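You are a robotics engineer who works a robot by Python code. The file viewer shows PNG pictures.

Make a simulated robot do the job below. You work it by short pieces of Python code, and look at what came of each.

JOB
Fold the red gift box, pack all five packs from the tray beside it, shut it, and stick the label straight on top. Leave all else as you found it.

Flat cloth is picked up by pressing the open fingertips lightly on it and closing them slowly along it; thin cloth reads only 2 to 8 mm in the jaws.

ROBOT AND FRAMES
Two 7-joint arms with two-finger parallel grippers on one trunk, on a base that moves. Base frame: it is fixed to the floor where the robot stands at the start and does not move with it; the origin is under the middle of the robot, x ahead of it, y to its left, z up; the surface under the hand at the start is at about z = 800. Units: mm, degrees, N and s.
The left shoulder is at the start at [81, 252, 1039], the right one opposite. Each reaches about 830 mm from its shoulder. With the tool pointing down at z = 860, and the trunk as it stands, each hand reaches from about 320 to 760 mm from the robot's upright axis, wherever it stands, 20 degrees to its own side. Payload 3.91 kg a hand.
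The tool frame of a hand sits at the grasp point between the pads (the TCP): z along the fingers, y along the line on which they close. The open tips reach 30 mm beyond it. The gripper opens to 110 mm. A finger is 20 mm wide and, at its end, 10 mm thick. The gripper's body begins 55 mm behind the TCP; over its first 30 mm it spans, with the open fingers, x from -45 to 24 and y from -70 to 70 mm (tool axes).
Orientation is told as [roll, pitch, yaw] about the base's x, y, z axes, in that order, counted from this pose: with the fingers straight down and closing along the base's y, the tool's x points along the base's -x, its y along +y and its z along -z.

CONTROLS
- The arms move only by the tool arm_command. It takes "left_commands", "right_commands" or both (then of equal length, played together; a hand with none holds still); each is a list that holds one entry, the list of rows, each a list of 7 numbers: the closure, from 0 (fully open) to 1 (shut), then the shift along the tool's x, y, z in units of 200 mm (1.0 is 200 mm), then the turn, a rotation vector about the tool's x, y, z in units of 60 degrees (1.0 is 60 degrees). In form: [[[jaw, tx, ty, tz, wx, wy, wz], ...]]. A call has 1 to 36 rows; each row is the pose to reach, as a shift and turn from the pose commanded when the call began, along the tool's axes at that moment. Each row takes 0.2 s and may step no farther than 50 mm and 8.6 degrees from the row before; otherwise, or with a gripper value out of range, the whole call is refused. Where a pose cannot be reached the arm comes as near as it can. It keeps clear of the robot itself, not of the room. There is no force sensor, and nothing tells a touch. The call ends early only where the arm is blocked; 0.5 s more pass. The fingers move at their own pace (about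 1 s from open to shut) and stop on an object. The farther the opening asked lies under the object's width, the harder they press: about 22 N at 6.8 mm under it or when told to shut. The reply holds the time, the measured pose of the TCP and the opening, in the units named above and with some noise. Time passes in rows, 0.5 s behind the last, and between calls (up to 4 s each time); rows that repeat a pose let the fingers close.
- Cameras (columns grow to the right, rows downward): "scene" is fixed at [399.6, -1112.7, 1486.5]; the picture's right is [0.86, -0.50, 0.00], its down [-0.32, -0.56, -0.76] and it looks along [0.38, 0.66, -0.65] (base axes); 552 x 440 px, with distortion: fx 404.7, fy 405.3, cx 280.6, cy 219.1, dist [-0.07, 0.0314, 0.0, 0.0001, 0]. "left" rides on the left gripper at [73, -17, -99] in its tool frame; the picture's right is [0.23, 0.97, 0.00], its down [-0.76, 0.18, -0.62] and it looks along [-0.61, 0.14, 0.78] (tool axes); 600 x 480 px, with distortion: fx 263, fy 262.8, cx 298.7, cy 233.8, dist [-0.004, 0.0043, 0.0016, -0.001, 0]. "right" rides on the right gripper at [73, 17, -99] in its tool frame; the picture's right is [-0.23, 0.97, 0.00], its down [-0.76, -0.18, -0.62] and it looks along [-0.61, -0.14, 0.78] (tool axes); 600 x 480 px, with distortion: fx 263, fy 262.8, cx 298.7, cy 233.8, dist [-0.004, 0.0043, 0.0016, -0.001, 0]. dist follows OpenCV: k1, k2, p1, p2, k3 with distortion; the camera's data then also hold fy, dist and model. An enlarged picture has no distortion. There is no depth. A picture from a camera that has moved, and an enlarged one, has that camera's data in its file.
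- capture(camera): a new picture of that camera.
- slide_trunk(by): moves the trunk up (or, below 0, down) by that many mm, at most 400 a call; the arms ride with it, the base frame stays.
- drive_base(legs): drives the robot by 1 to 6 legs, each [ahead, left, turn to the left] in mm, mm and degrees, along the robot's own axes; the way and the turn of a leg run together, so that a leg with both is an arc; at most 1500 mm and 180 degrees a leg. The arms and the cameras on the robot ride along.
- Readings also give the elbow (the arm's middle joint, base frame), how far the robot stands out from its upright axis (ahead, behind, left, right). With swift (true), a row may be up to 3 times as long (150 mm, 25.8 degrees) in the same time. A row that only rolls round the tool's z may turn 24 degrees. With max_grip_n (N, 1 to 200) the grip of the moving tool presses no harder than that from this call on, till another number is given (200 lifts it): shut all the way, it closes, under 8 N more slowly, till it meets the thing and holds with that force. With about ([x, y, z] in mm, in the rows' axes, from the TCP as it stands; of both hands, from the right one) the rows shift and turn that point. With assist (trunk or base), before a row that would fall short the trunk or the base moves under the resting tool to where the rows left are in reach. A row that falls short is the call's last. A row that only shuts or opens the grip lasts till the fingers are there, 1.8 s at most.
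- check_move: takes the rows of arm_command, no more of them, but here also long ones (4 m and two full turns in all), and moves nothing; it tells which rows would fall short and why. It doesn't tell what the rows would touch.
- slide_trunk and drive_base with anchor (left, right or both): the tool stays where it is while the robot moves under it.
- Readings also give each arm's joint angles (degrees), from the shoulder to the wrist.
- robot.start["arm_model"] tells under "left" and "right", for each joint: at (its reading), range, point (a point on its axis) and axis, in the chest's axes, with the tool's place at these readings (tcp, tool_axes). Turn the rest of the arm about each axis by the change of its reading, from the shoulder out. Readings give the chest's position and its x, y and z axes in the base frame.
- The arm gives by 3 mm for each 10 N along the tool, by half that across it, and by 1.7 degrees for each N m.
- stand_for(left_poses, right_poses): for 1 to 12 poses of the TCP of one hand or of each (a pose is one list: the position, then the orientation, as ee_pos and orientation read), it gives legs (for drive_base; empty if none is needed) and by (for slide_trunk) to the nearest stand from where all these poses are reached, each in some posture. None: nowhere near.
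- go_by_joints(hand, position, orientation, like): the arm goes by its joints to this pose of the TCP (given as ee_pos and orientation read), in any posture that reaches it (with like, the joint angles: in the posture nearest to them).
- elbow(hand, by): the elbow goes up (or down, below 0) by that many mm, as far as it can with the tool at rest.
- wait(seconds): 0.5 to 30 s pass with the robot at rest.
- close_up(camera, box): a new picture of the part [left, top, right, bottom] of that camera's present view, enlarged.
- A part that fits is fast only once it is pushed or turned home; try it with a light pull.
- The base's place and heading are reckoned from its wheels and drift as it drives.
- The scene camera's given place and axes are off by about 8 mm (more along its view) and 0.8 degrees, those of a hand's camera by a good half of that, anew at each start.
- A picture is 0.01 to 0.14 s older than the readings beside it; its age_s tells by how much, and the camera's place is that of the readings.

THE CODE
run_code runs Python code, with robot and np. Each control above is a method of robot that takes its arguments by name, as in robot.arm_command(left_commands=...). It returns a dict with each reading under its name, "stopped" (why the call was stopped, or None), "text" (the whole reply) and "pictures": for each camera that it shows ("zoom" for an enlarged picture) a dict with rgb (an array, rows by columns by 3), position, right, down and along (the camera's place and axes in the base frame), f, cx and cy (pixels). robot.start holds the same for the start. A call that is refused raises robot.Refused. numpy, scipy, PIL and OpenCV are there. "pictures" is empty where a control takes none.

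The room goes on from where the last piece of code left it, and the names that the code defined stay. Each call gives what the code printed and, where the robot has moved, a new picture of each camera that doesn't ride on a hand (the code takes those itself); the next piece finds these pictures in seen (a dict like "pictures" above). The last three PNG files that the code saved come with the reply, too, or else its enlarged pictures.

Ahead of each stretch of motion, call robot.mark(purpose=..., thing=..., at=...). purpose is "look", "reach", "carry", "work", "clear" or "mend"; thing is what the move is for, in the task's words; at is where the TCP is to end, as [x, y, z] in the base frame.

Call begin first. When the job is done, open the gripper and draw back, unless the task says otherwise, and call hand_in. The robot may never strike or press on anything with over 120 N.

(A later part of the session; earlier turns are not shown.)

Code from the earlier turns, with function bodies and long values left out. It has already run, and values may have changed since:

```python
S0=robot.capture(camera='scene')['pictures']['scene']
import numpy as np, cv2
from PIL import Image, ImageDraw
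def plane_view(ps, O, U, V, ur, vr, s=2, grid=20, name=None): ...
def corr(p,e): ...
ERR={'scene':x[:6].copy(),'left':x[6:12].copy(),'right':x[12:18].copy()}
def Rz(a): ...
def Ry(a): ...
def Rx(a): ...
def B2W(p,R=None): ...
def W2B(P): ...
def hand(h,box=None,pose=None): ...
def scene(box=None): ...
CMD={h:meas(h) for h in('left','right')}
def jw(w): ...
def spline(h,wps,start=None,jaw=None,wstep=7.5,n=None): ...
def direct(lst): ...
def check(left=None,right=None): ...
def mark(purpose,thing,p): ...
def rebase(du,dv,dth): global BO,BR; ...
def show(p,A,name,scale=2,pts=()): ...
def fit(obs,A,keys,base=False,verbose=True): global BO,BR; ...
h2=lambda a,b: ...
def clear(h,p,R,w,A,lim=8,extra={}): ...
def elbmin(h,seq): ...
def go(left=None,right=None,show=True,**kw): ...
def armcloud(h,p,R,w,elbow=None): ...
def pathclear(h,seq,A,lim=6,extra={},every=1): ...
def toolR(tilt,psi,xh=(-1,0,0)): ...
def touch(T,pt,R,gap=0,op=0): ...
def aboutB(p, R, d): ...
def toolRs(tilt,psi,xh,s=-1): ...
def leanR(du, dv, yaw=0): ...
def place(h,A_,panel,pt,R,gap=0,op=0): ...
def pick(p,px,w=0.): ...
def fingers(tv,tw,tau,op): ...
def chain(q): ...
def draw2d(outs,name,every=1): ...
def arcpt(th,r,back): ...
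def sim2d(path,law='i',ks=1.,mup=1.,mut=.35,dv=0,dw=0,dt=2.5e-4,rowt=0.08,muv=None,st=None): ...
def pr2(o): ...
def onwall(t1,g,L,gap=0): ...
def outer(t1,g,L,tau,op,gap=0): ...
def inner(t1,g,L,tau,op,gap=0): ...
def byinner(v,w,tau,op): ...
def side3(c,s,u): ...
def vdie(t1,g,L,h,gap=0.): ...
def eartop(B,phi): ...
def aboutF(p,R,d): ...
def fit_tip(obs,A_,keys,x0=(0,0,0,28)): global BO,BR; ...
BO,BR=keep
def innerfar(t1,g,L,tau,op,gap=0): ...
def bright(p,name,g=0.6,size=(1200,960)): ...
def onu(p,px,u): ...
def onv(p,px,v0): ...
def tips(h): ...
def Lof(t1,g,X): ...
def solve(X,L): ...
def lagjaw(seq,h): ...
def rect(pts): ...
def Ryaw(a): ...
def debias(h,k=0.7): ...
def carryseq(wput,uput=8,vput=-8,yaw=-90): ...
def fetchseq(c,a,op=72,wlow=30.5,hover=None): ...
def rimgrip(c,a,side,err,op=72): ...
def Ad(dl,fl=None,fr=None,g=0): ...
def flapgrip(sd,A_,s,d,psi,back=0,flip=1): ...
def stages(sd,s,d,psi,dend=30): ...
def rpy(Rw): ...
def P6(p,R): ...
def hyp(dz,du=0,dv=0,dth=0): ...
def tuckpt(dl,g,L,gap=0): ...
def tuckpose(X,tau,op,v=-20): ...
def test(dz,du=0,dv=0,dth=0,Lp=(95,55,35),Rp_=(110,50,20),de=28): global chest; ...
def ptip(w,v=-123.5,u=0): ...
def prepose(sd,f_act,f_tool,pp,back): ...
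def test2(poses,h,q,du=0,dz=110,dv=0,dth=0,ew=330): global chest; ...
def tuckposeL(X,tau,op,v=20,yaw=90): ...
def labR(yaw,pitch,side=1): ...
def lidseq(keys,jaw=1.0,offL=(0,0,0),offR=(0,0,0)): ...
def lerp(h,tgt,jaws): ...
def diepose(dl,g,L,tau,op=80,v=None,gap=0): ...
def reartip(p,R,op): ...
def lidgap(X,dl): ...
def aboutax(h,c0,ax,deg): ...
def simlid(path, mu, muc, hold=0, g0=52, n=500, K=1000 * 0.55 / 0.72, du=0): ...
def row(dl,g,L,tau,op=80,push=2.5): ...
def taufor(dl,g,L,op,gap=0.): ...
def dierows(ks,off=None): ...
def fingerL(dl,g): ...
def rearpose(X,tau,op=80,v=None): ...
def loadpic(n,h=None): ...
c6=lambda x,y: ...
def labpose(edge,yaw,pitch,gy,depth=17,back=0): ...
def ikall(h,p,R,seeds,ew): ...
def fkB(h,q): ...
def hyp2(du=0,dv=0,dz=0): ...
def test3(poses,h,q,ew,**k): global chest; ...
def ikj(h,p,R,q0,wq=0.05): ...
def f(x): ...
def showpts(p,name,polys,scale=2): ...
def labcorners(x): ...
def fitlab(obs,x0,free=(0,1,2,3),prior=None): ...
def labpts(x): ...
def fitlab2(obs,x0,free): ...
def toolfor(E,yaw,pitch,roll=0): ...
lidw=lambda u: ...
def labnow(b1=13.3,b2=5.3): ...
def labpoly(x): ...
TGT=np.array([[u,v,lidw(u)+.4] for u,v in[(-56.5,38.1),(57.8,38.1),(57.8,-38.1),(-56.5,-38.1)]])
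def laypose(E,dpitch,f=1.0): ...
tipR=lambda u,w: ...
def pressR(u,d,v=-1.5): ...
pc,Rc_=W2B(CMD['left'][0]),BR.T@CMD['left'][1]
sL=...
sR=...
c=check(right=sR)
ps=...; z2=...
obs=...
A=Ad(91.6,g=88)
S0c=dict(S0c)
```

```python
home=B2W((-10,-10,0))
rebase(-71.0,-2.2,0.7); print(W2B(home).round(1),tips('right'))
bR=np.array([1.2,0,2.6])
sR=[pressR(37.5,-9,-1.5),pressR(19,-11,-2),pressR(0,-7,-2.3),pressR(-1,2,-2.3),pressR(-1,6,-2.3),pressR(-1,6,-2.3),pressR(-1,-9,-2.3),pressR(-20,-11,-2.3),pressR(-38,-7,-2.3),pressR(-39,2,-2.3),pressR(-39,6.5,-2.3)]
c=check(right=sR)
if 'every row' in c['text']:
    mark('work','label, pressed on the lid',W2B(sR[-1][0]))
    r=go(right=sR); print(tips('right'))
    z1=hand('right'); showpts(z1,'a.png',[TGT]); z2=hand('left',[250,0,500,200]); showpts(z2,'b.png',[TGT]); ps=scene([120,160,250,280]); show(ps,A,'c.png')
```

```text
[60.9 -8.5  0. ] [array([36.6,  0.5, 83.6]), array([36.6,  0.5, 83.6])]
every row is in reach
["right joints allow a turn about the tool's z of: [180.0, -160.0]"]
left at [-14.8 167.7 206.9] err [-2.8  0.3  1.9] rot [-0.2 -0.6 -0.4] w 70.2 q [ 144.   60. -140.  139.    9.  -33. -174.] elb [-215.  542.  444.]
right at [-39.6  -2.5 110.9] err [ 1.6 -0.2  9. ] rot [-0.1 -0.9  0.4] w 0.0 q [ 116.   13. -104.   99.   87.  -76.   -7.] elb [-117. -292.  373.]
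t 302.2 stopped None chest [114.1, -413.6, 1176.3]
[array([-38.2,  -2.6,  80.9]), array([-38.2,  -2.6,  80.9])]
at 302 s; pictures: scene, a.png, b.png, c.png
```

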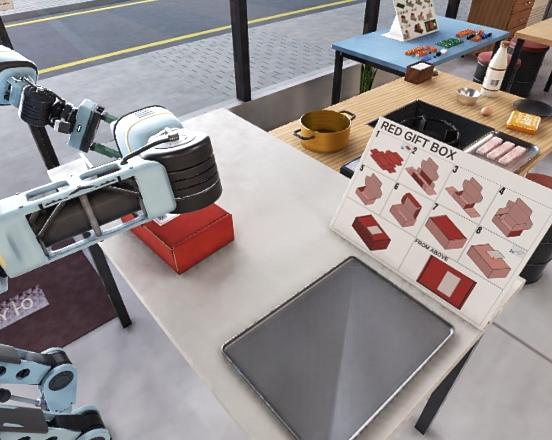

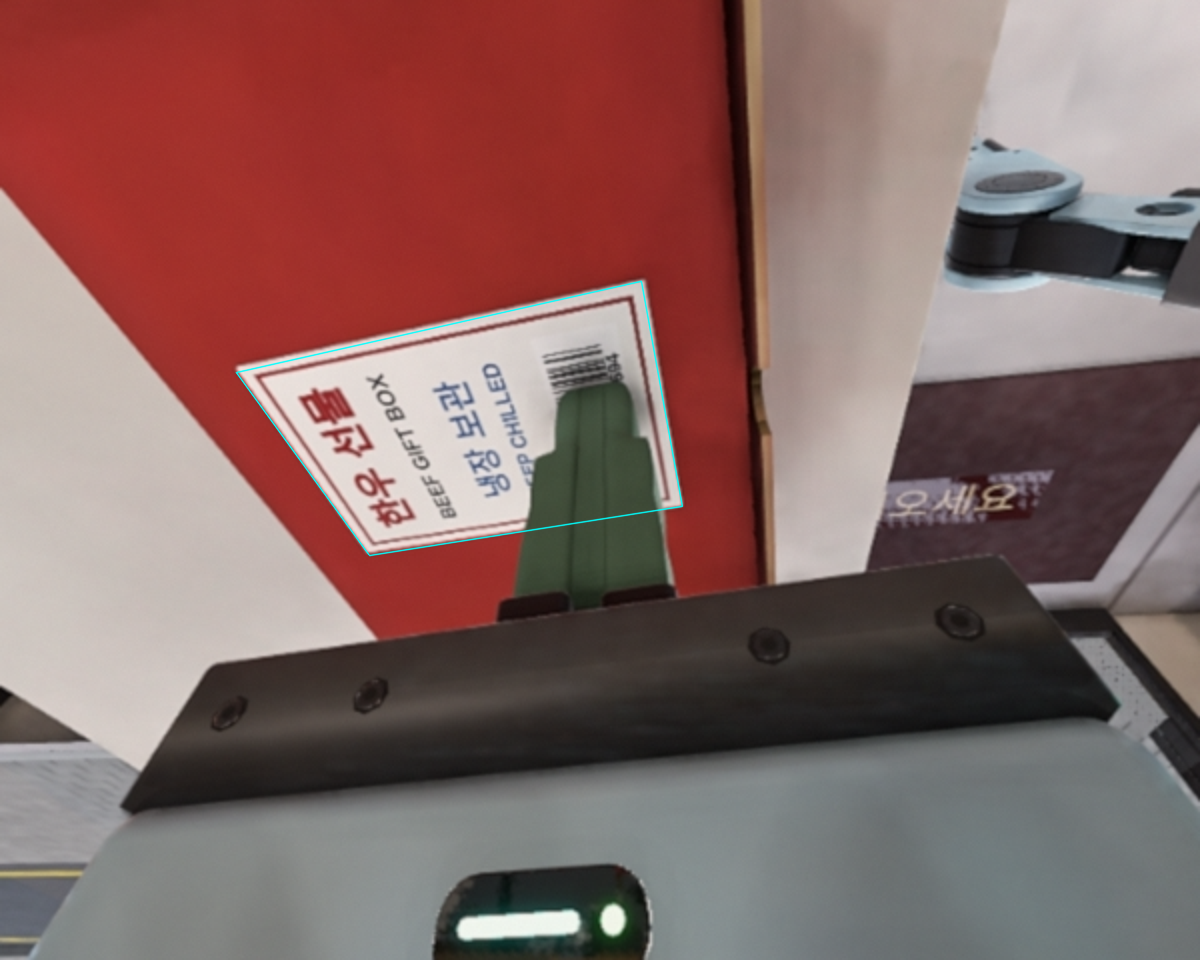

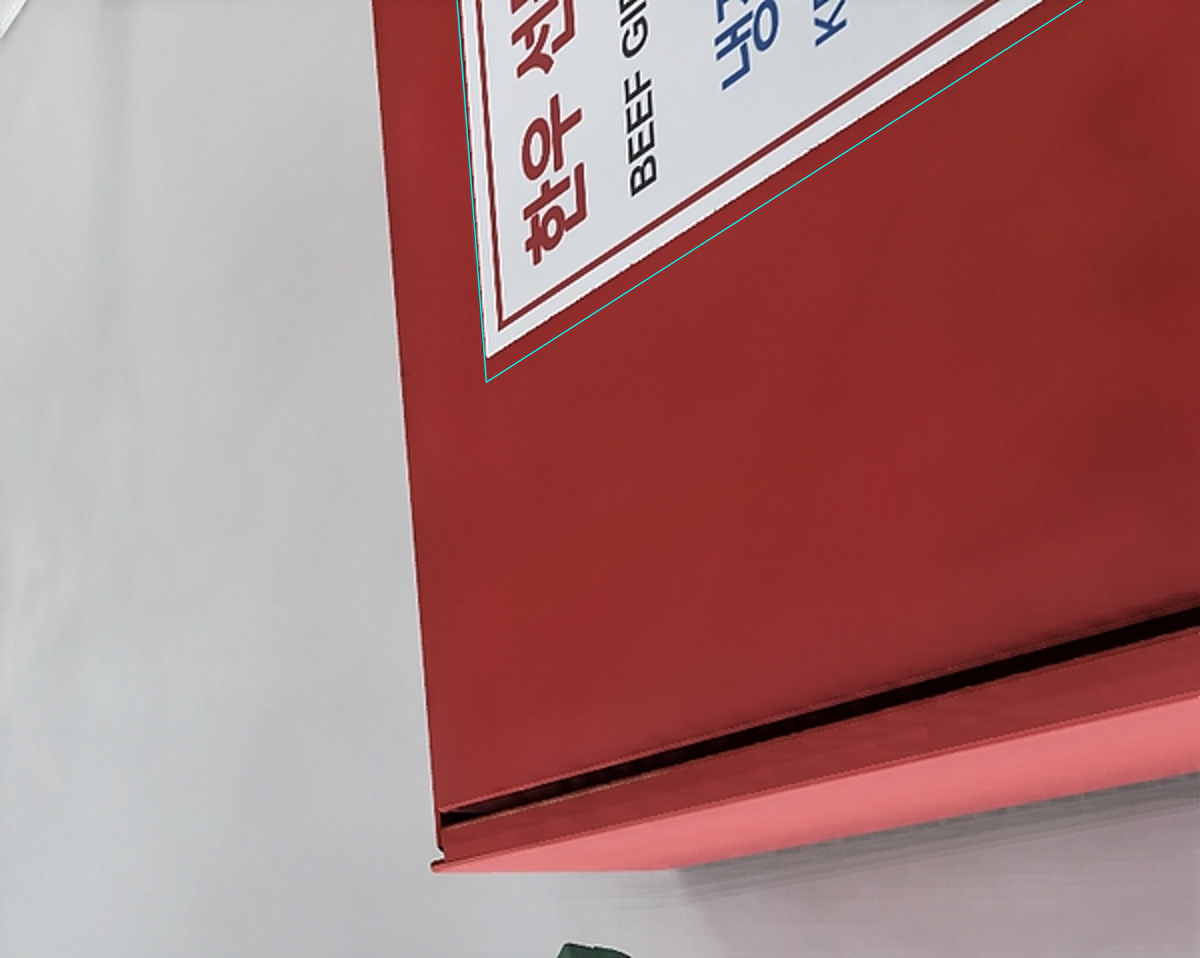

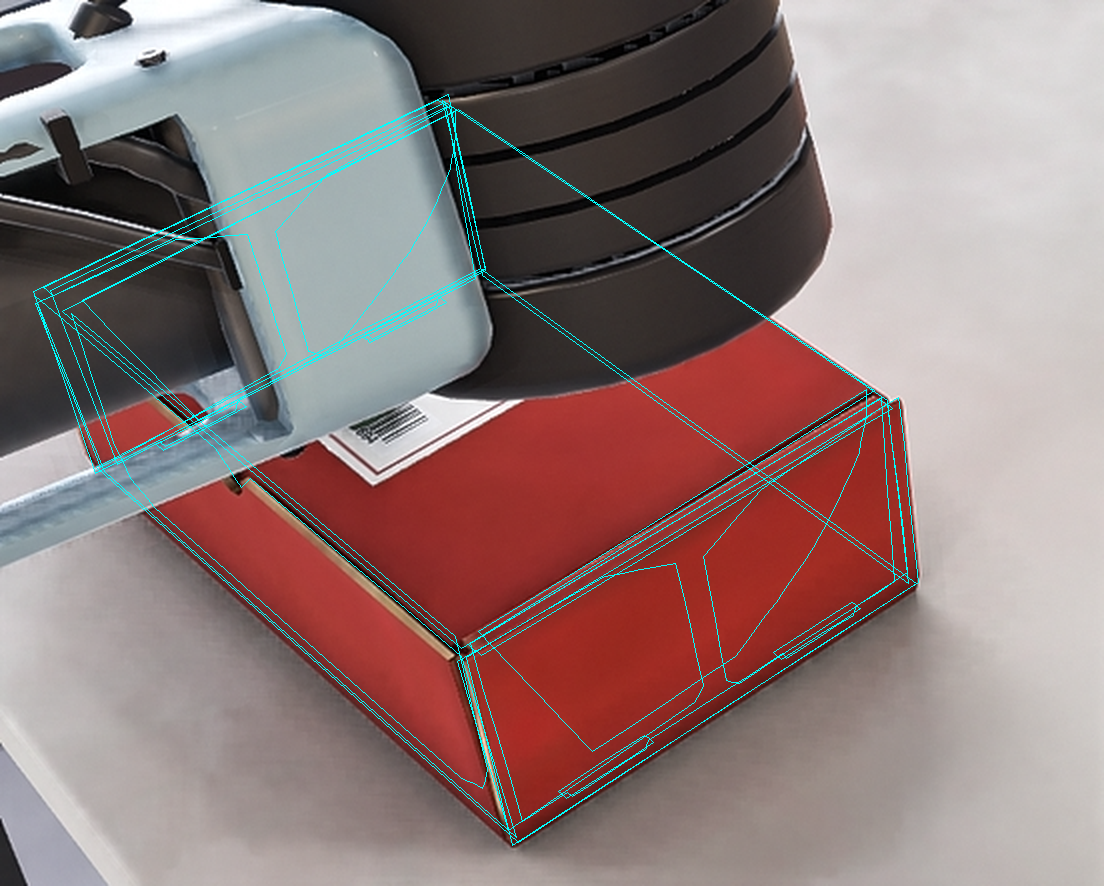

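```python
Rn=Ry(-9)@Ryaw(90)
def tipat(u,v,w,R): return np.array([u,v,w])-30*R[:,2]-bR
sR=[pressR(-39,-10,-2.3)]+spline('right',[(tipat(-70,-2,104,Ry(-4)@Ryaw(90)),Ry(-4)@Ryaw(90),1.0,34),(tipat(-106,-1,92,Ry(-8)@Ryaw(90)),Ry(-8)@Ryaw(90),1.0,30),(tipat(-108,0,52,Rn),Rn,1.0,22)],start=pressR(-39,-10,-2.3)[:2])
print(pathclear('right',[(P+BR@bR,R,j) for P,R,j in sR[1:]],A,14))
for u in(-100,-98,-96): print(u,clear('right',tipat(u,0,48,Rn)+bR,Rn,0,A,4))
n0=len(sR)
sR+=direct([(tipat(u,v,48,Rn),Rn,1.0) for u,v in[(-98,0),(-84,-1.5),(-68,-3.5),(-52,-5.5),(-37,-7)]])
print(n0,[W2B(s[0]).round(0).tolist() for s in sR]); c=check(right=sR)
if 'every row' in c['text']:
    mark('mend','box, back to where it lay',W2B(sR[-1][0]))
    r=go(right=sR); print(tips('right'))
    rebase(61,-7,0)
    z1=hand('right'); show(z1,A,'a.png'); z2=hand('left'); show(z2,A,'b.png'); ps=scene([130,150,270,280]); show(ps,A,'c.png')
```

```text
{'tip/F': (12.0, 3), 'fing/F': (10.1, 4)}
-100 {'fing/F': 2.3}
-98 {'tip/F': 3.4, 'fing/F': 0.3}
-96 {'tip/F': 1.4, 'fing/F': -1.6, 'fing/tuck': 3.7}
6 [[-41.0, -2.0, 118.0], [-68.0, -2.0, 131.0], [-96.0, -2.0, 127.0], [-112.0, -1.0, 117.0], [-113.0, -0.0, 101.0], [-114.0, -0.0, 79.0], [-104.0, -0.0, 75.0], [-90.0, -1.0, 75.0], [-74.0, -3.0, 75.0], [-58.0, -6.0, 75.0], [-43.0, -7.0, 75.0]]
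every row is in reach
["right joints allow a turn about the tool's z of: [200.0, -170.0]"]
left at [-14.2 167.9 206.8] err [-2.3  0.6  1.8] rot [-0.2 -0.6 -0.4] w 70.2 q [ 145.   59. -140.  139.    9.  -33. -173.] elb [-215.  542.  444.]
right at [-41.7  -7.1  75.7] err [ 1.1 -0.1  0.7] rot [ 0.  -0.6  0.3] w 0.0 q [ 115.   13. -110.  104.   76.  -71.    0.] elb [-121. -297.  364.]
t 304.9 stopped None chest [116.3, -413.7, 1174.9]
[array([-36.7,  -7. ,  46.1]), array([-36.7,  -7. ,  46.1])]
at 305 s; pictures: scene, a.png, b.png, c.png
```

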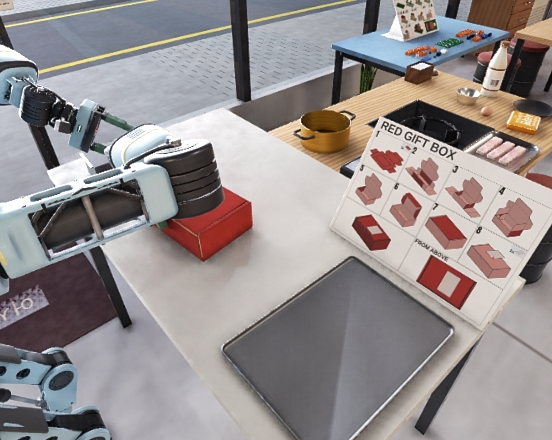

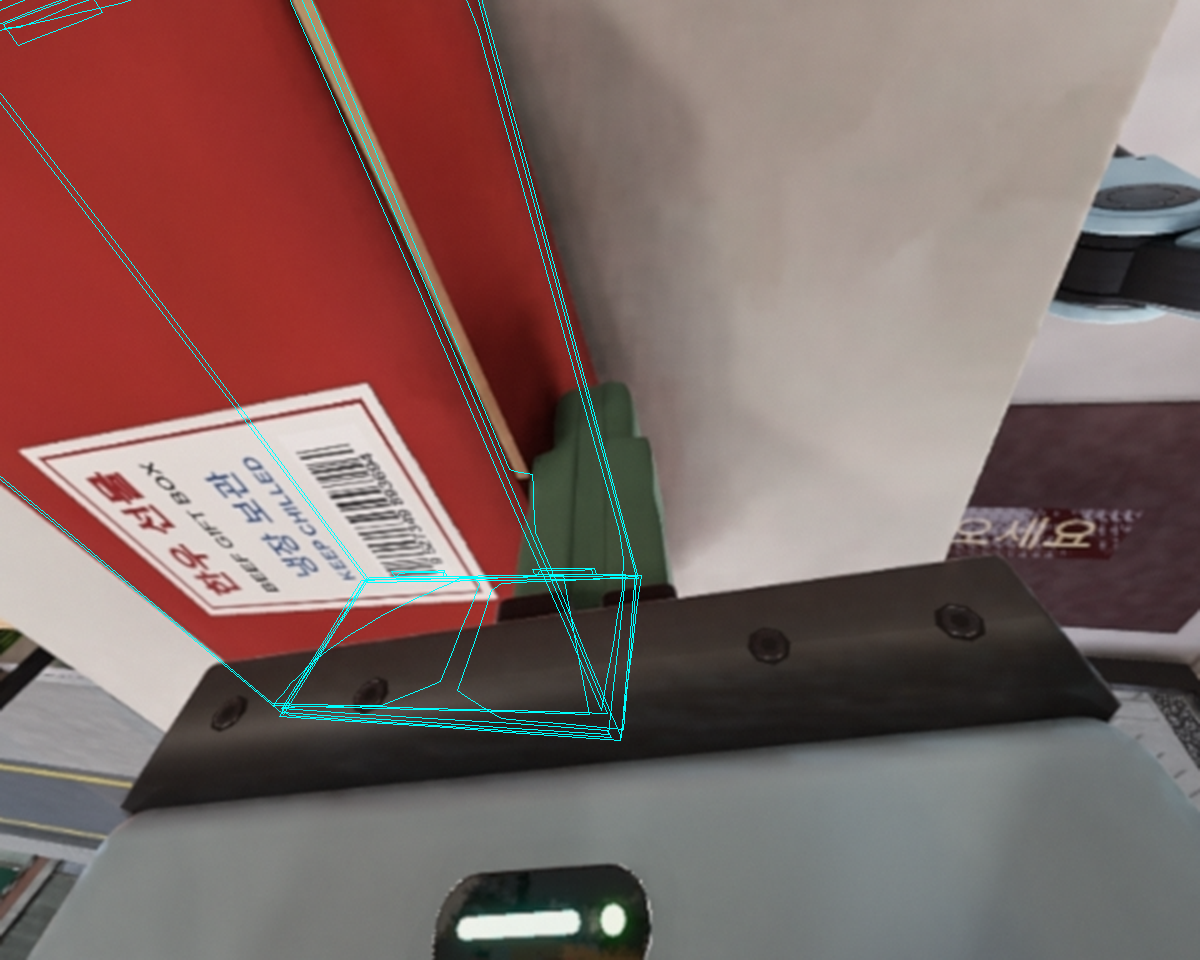

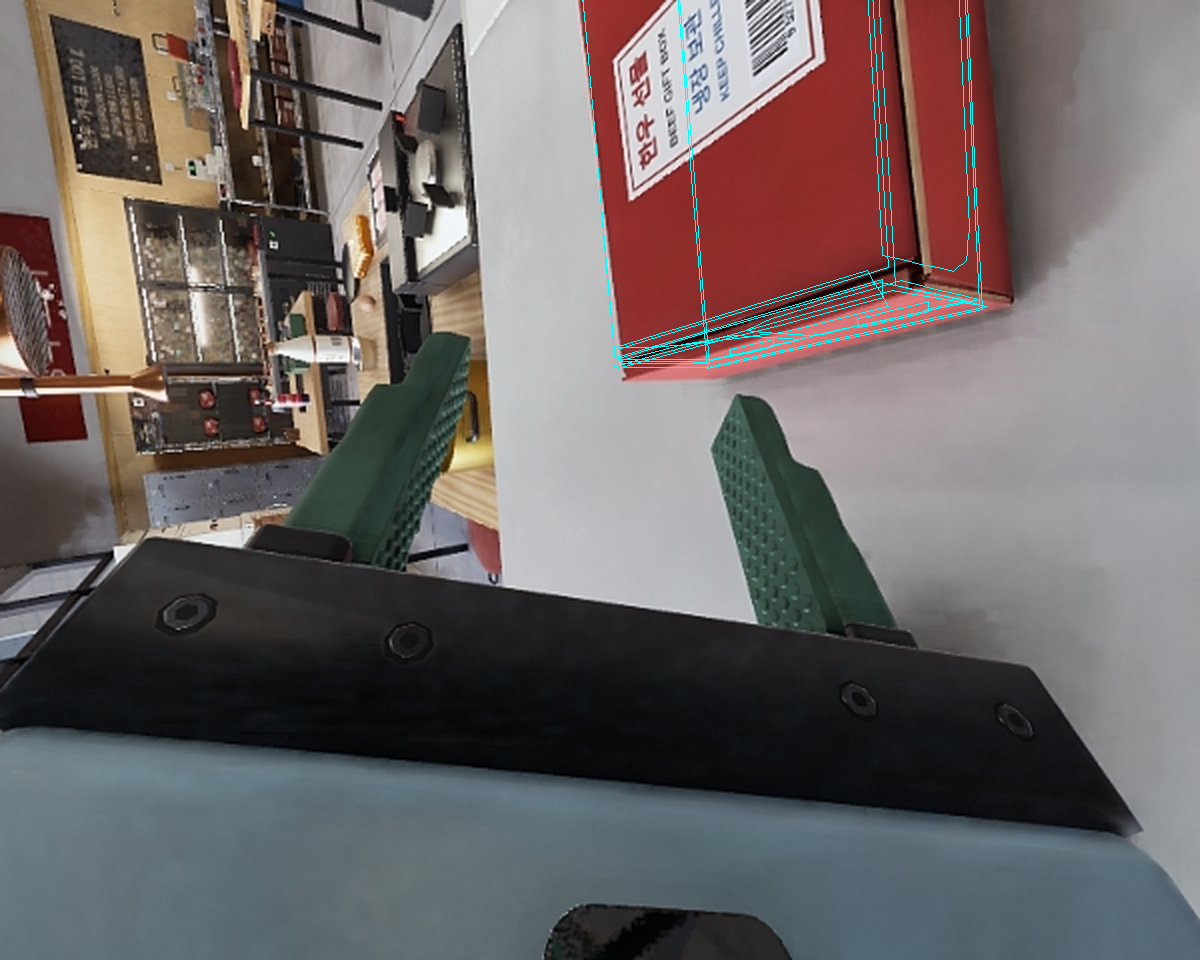

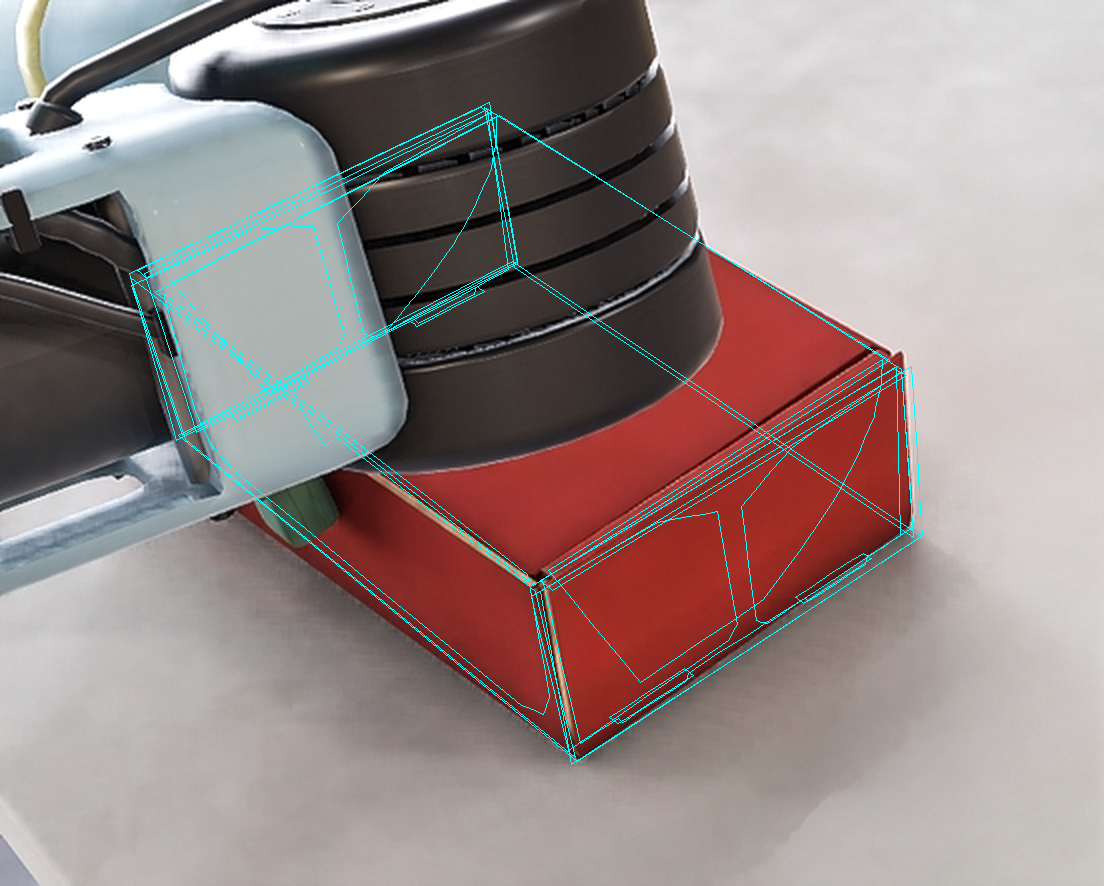

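```python
pc=W2B(CMD['right'][0]); pE=np.array([-35,-125,250.])
sR=spline('right',[(pc+[-20,0,10],Rn,1.0,16),((-122,-20,160),Ry(-7)@Ryaw(90),jw(20),40),(pE,Rx(8)@Ryaw(90),0.0,45)])
print(len(sR),pathclear('right',sR,A,20))
sL=[CMD['left']+(0.0,)]
c=check(left=sL,right=sR)
if 'every row' in c['text'] or 'right hand would' not in c['text']:
    mark('clear','box',pE)
    r=go(left=sL,right=sR)
    z1=hand('right'); show(z1,None,'a.png'); z2=hand('left'); show(z2,None,'b.png'); pf=scene(); show(pf,None,'c.png')
```

```text
9 {'tip/F': (19.1, 0), 'fing/F': (16.0, 0)}
every row is in reach
["left joints allow a turn about the tool's z of: [0.0, -360.0]", "right joints allow a turn about the tool's z of: [230.0, -140.0]"]
left at [-74.7 175.2 206.8] err [-1.8  0.8  1.8] rot [-0.2 -0.6 -0.5] w 109.9 q [ 144.   59. -140.  139.    9.  -33. -173.] elb [-277.  548.  442.]
right at [ -34.9 -126.3  250.5] err [ 0.1 -1.3  0.5] rot [ 0.1 -0.3  0.1] w 110.0 q [126.  33. -95.  94. 105. -84. -34.] elb [-229. -395.  429.]
t 307.2 stopped None chest [116.5, -413.9, 1176.6]
at 307 s; pictures: scene, a.png, b.png, c.png
```

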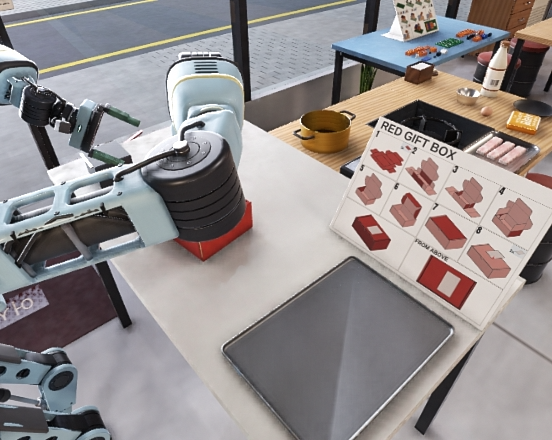

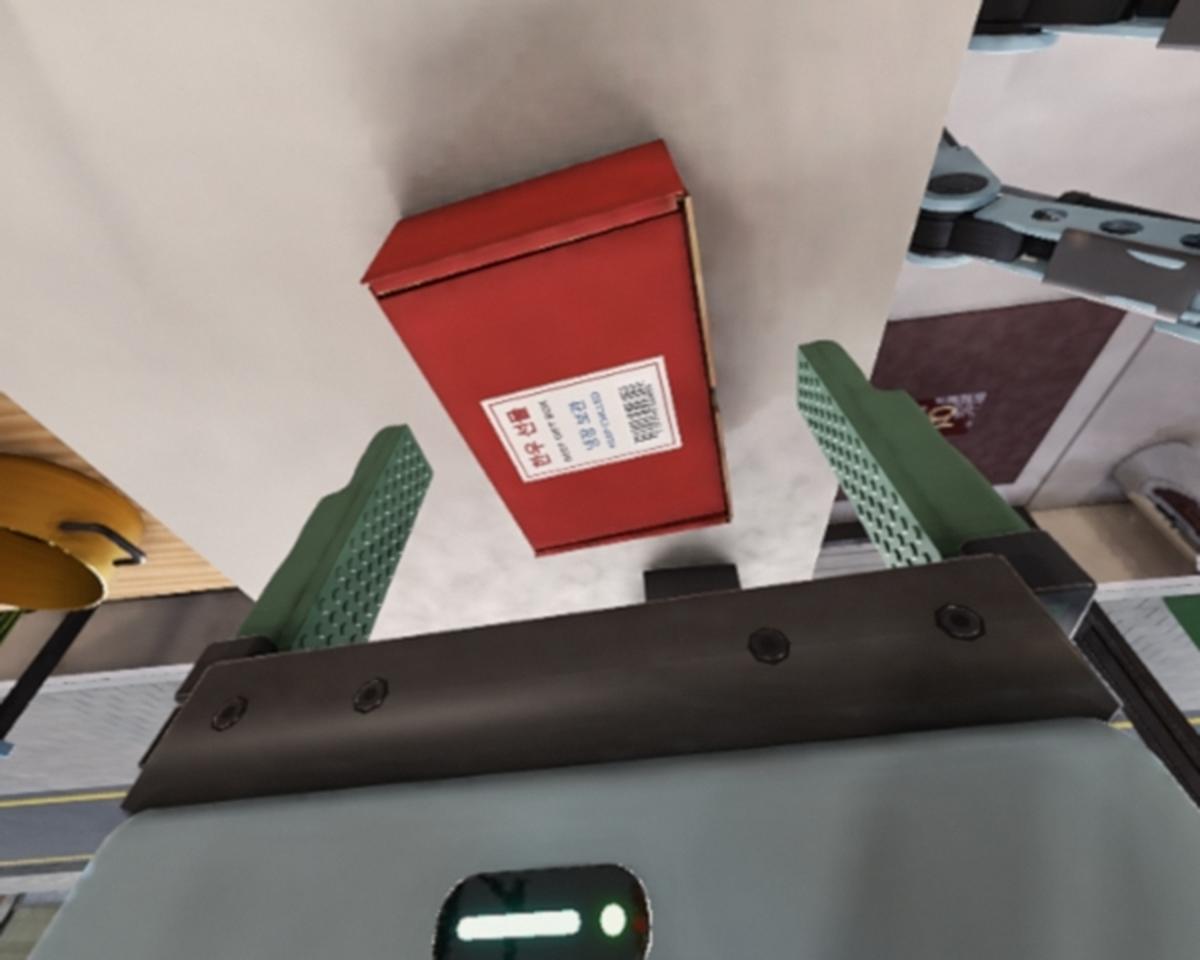

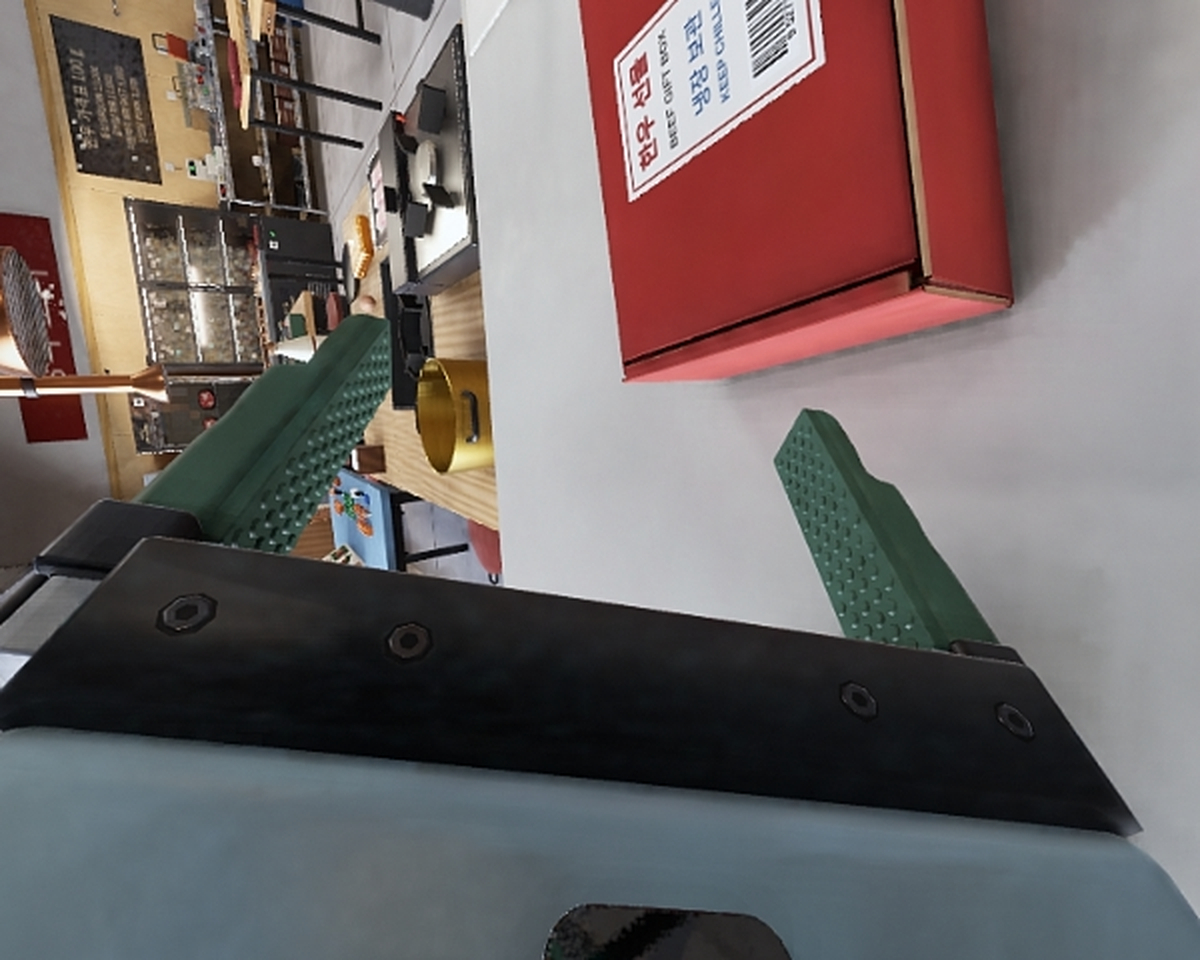

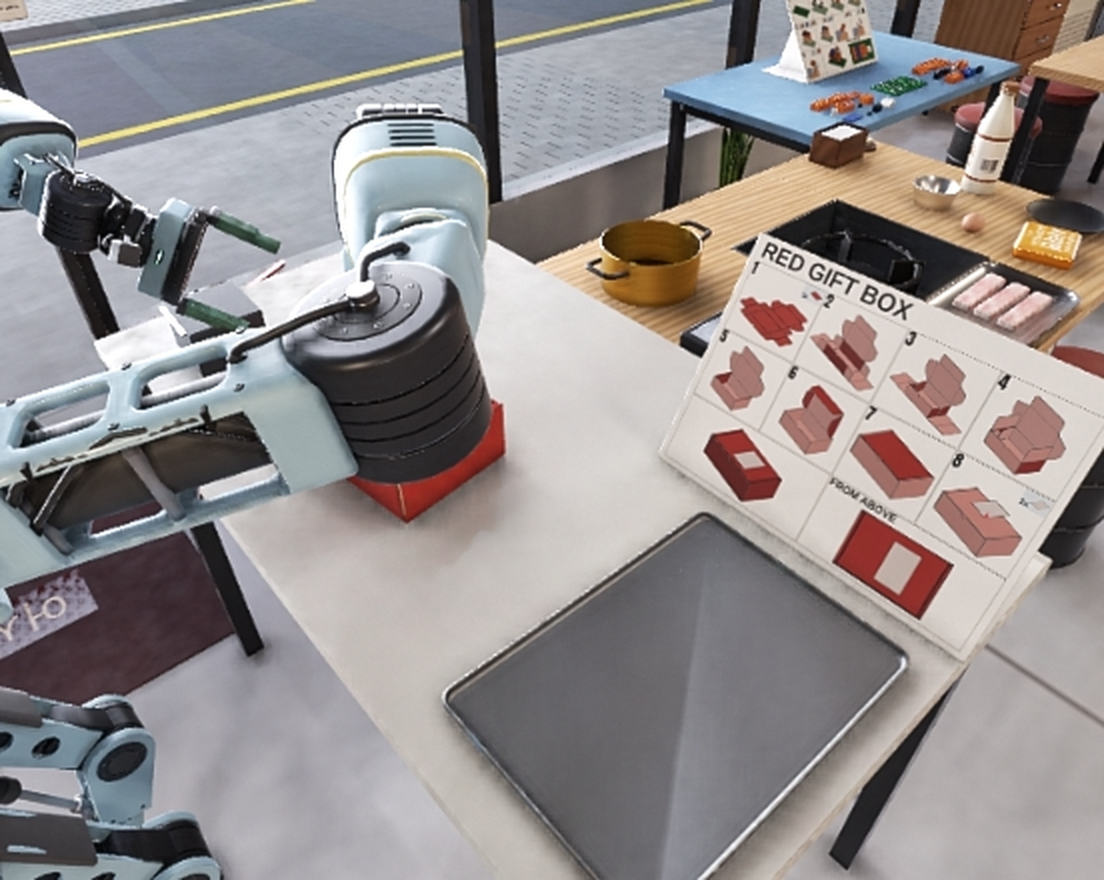

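```python
zl0=hand('left',[410,100,530,196]); zr0=hand('right',[160,60,400,290])
r=robot.wait(seconds=8); LAST=r
zl1=hand('left',[410,100,530,196]); zr1=hand('right',[160,60,400,290])
a=Image.fromarray(np.hstack([zl0['rgb'],zl1['rgb']])); a.save('a.png')
plane_view(zr1,B2W((0,0,82.5)),BR[:,0],BR[:,1],(-110,110),(-150,150),s=4,grid=0,name='b.png')
now=robot.capture(camera='scene')['pictures']['scene']['rgb']
Image.fromarray(np.hstack([S0['rgb'],now])).resize((1656,660),Image.BICUBIC).save('c.png')
def patchshift(a,b,box):
    x0,y0,x1,y1=box; A_=cv2.cvtColor(a[y0:y1,x0:x1],cv2.COLOR_RGB2GRAY).astype(np.float32); B_=cv2.cvtColor(b[y0:y1,x0:x1],cv2.COLOR_RGB2GRAY).astype(np.float32)
    return np.round(cv2.phaseCorrelate(A_,B_,cv2.createHanningWindow(A_.shape[::-1],cv2.CV_32F))[0],2)
print('lid corner shift px (5x zoom)',patchshift(zl0['rgb'],zl1['rgb'],(150,120,260,200)))
for nm,bx in[('card',(380,140,500,260)),('pot',(295,105,360,155)),('tray corner',(400,310,465,360))]: print(nm,patchshift(S0['rgb'],now,bx))
```

```text
lid corner shift px (5x zoom) [-3.26 -3.26]
card [1.14 1.  ]
pot [-0.02 -0.02]
tray corner [-0.2  -1.51]
at 315 s; pictures: scene, a.png, b.png, c.png
```

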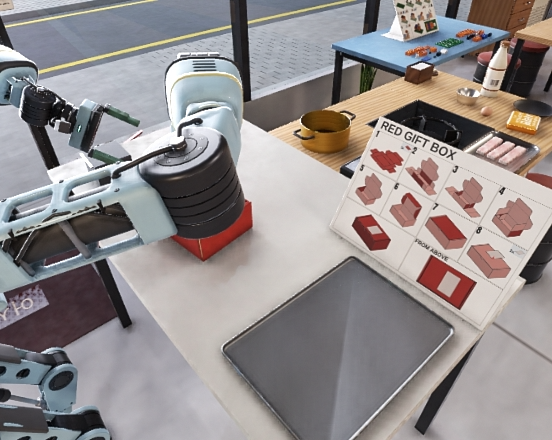

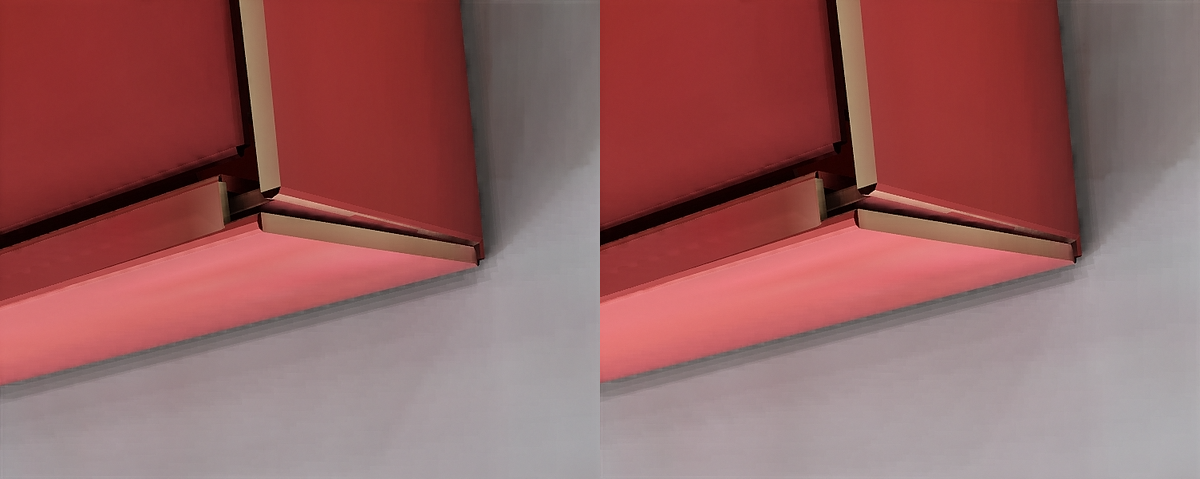

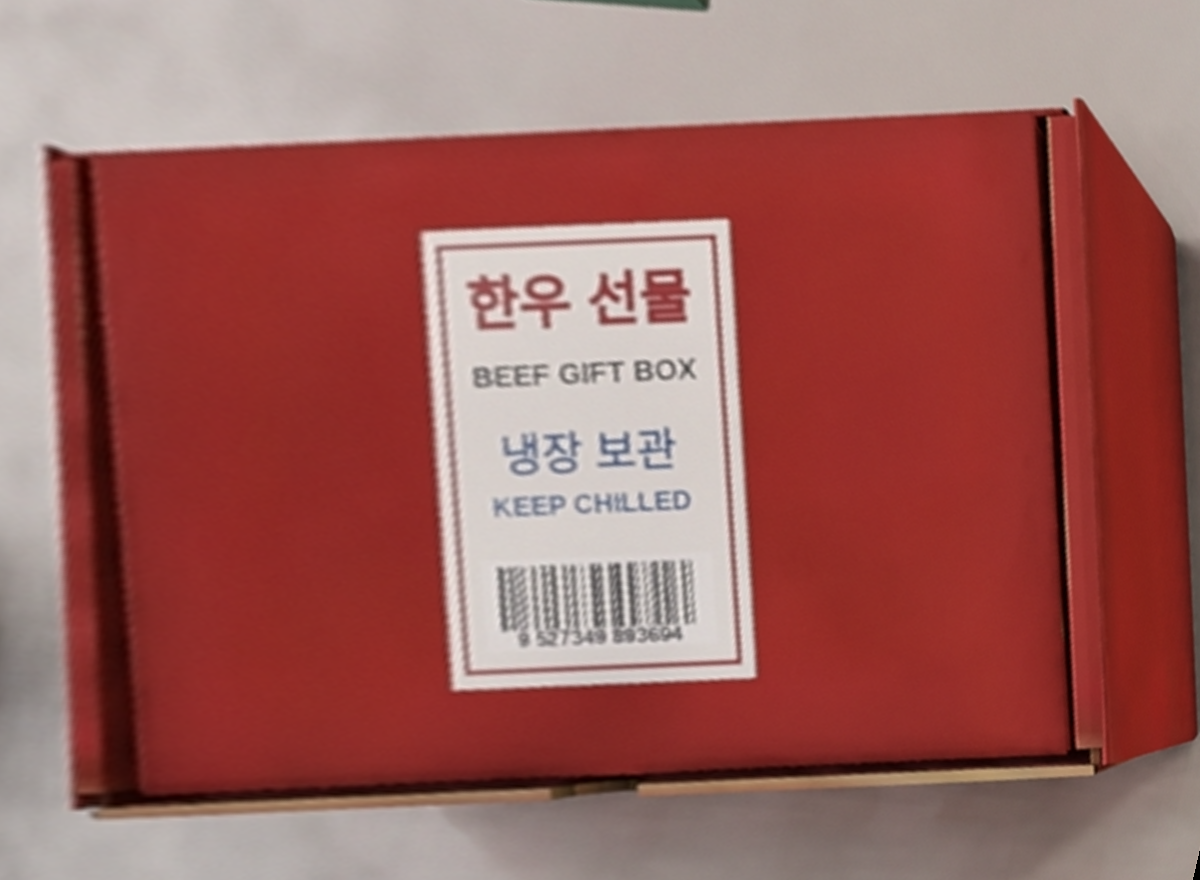

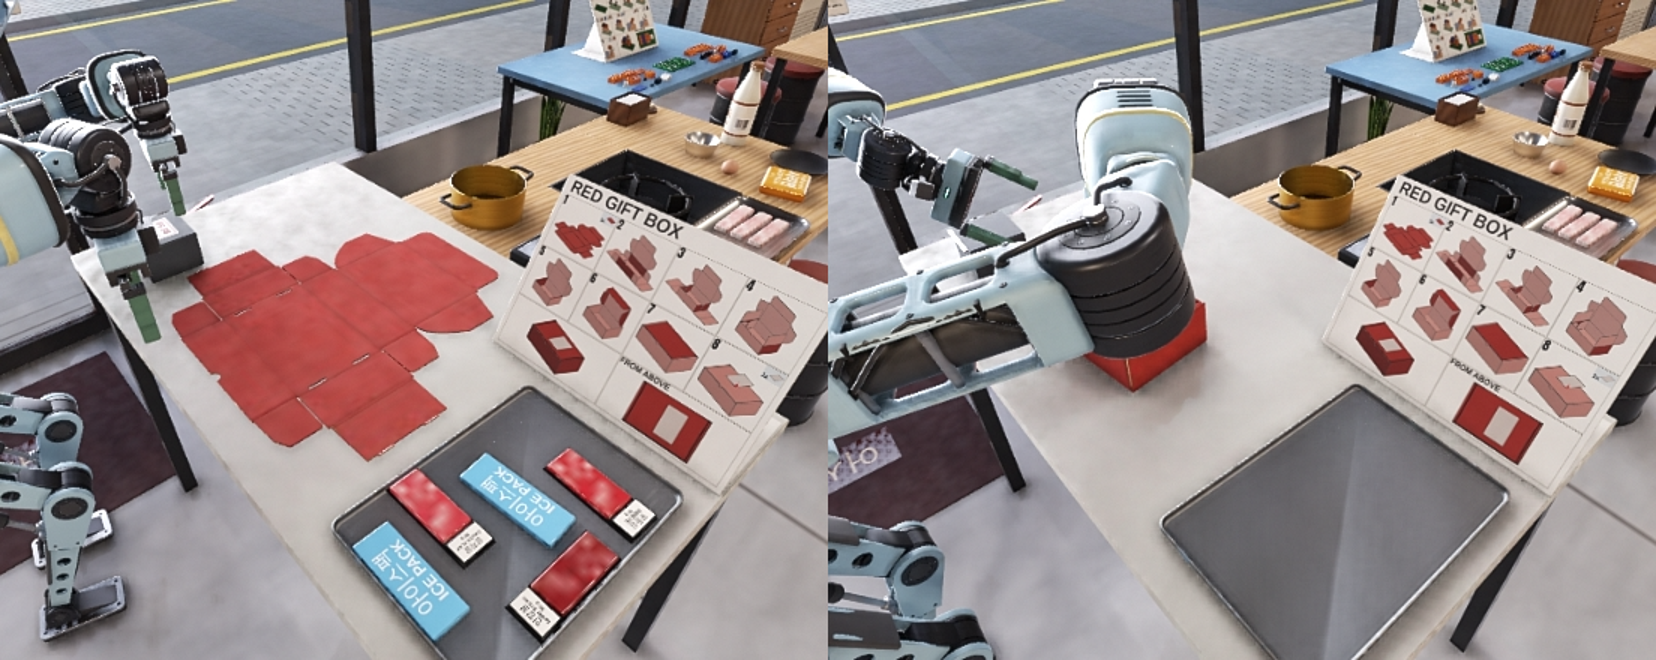

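Request:
hand_in()

```text
Handed in.
```

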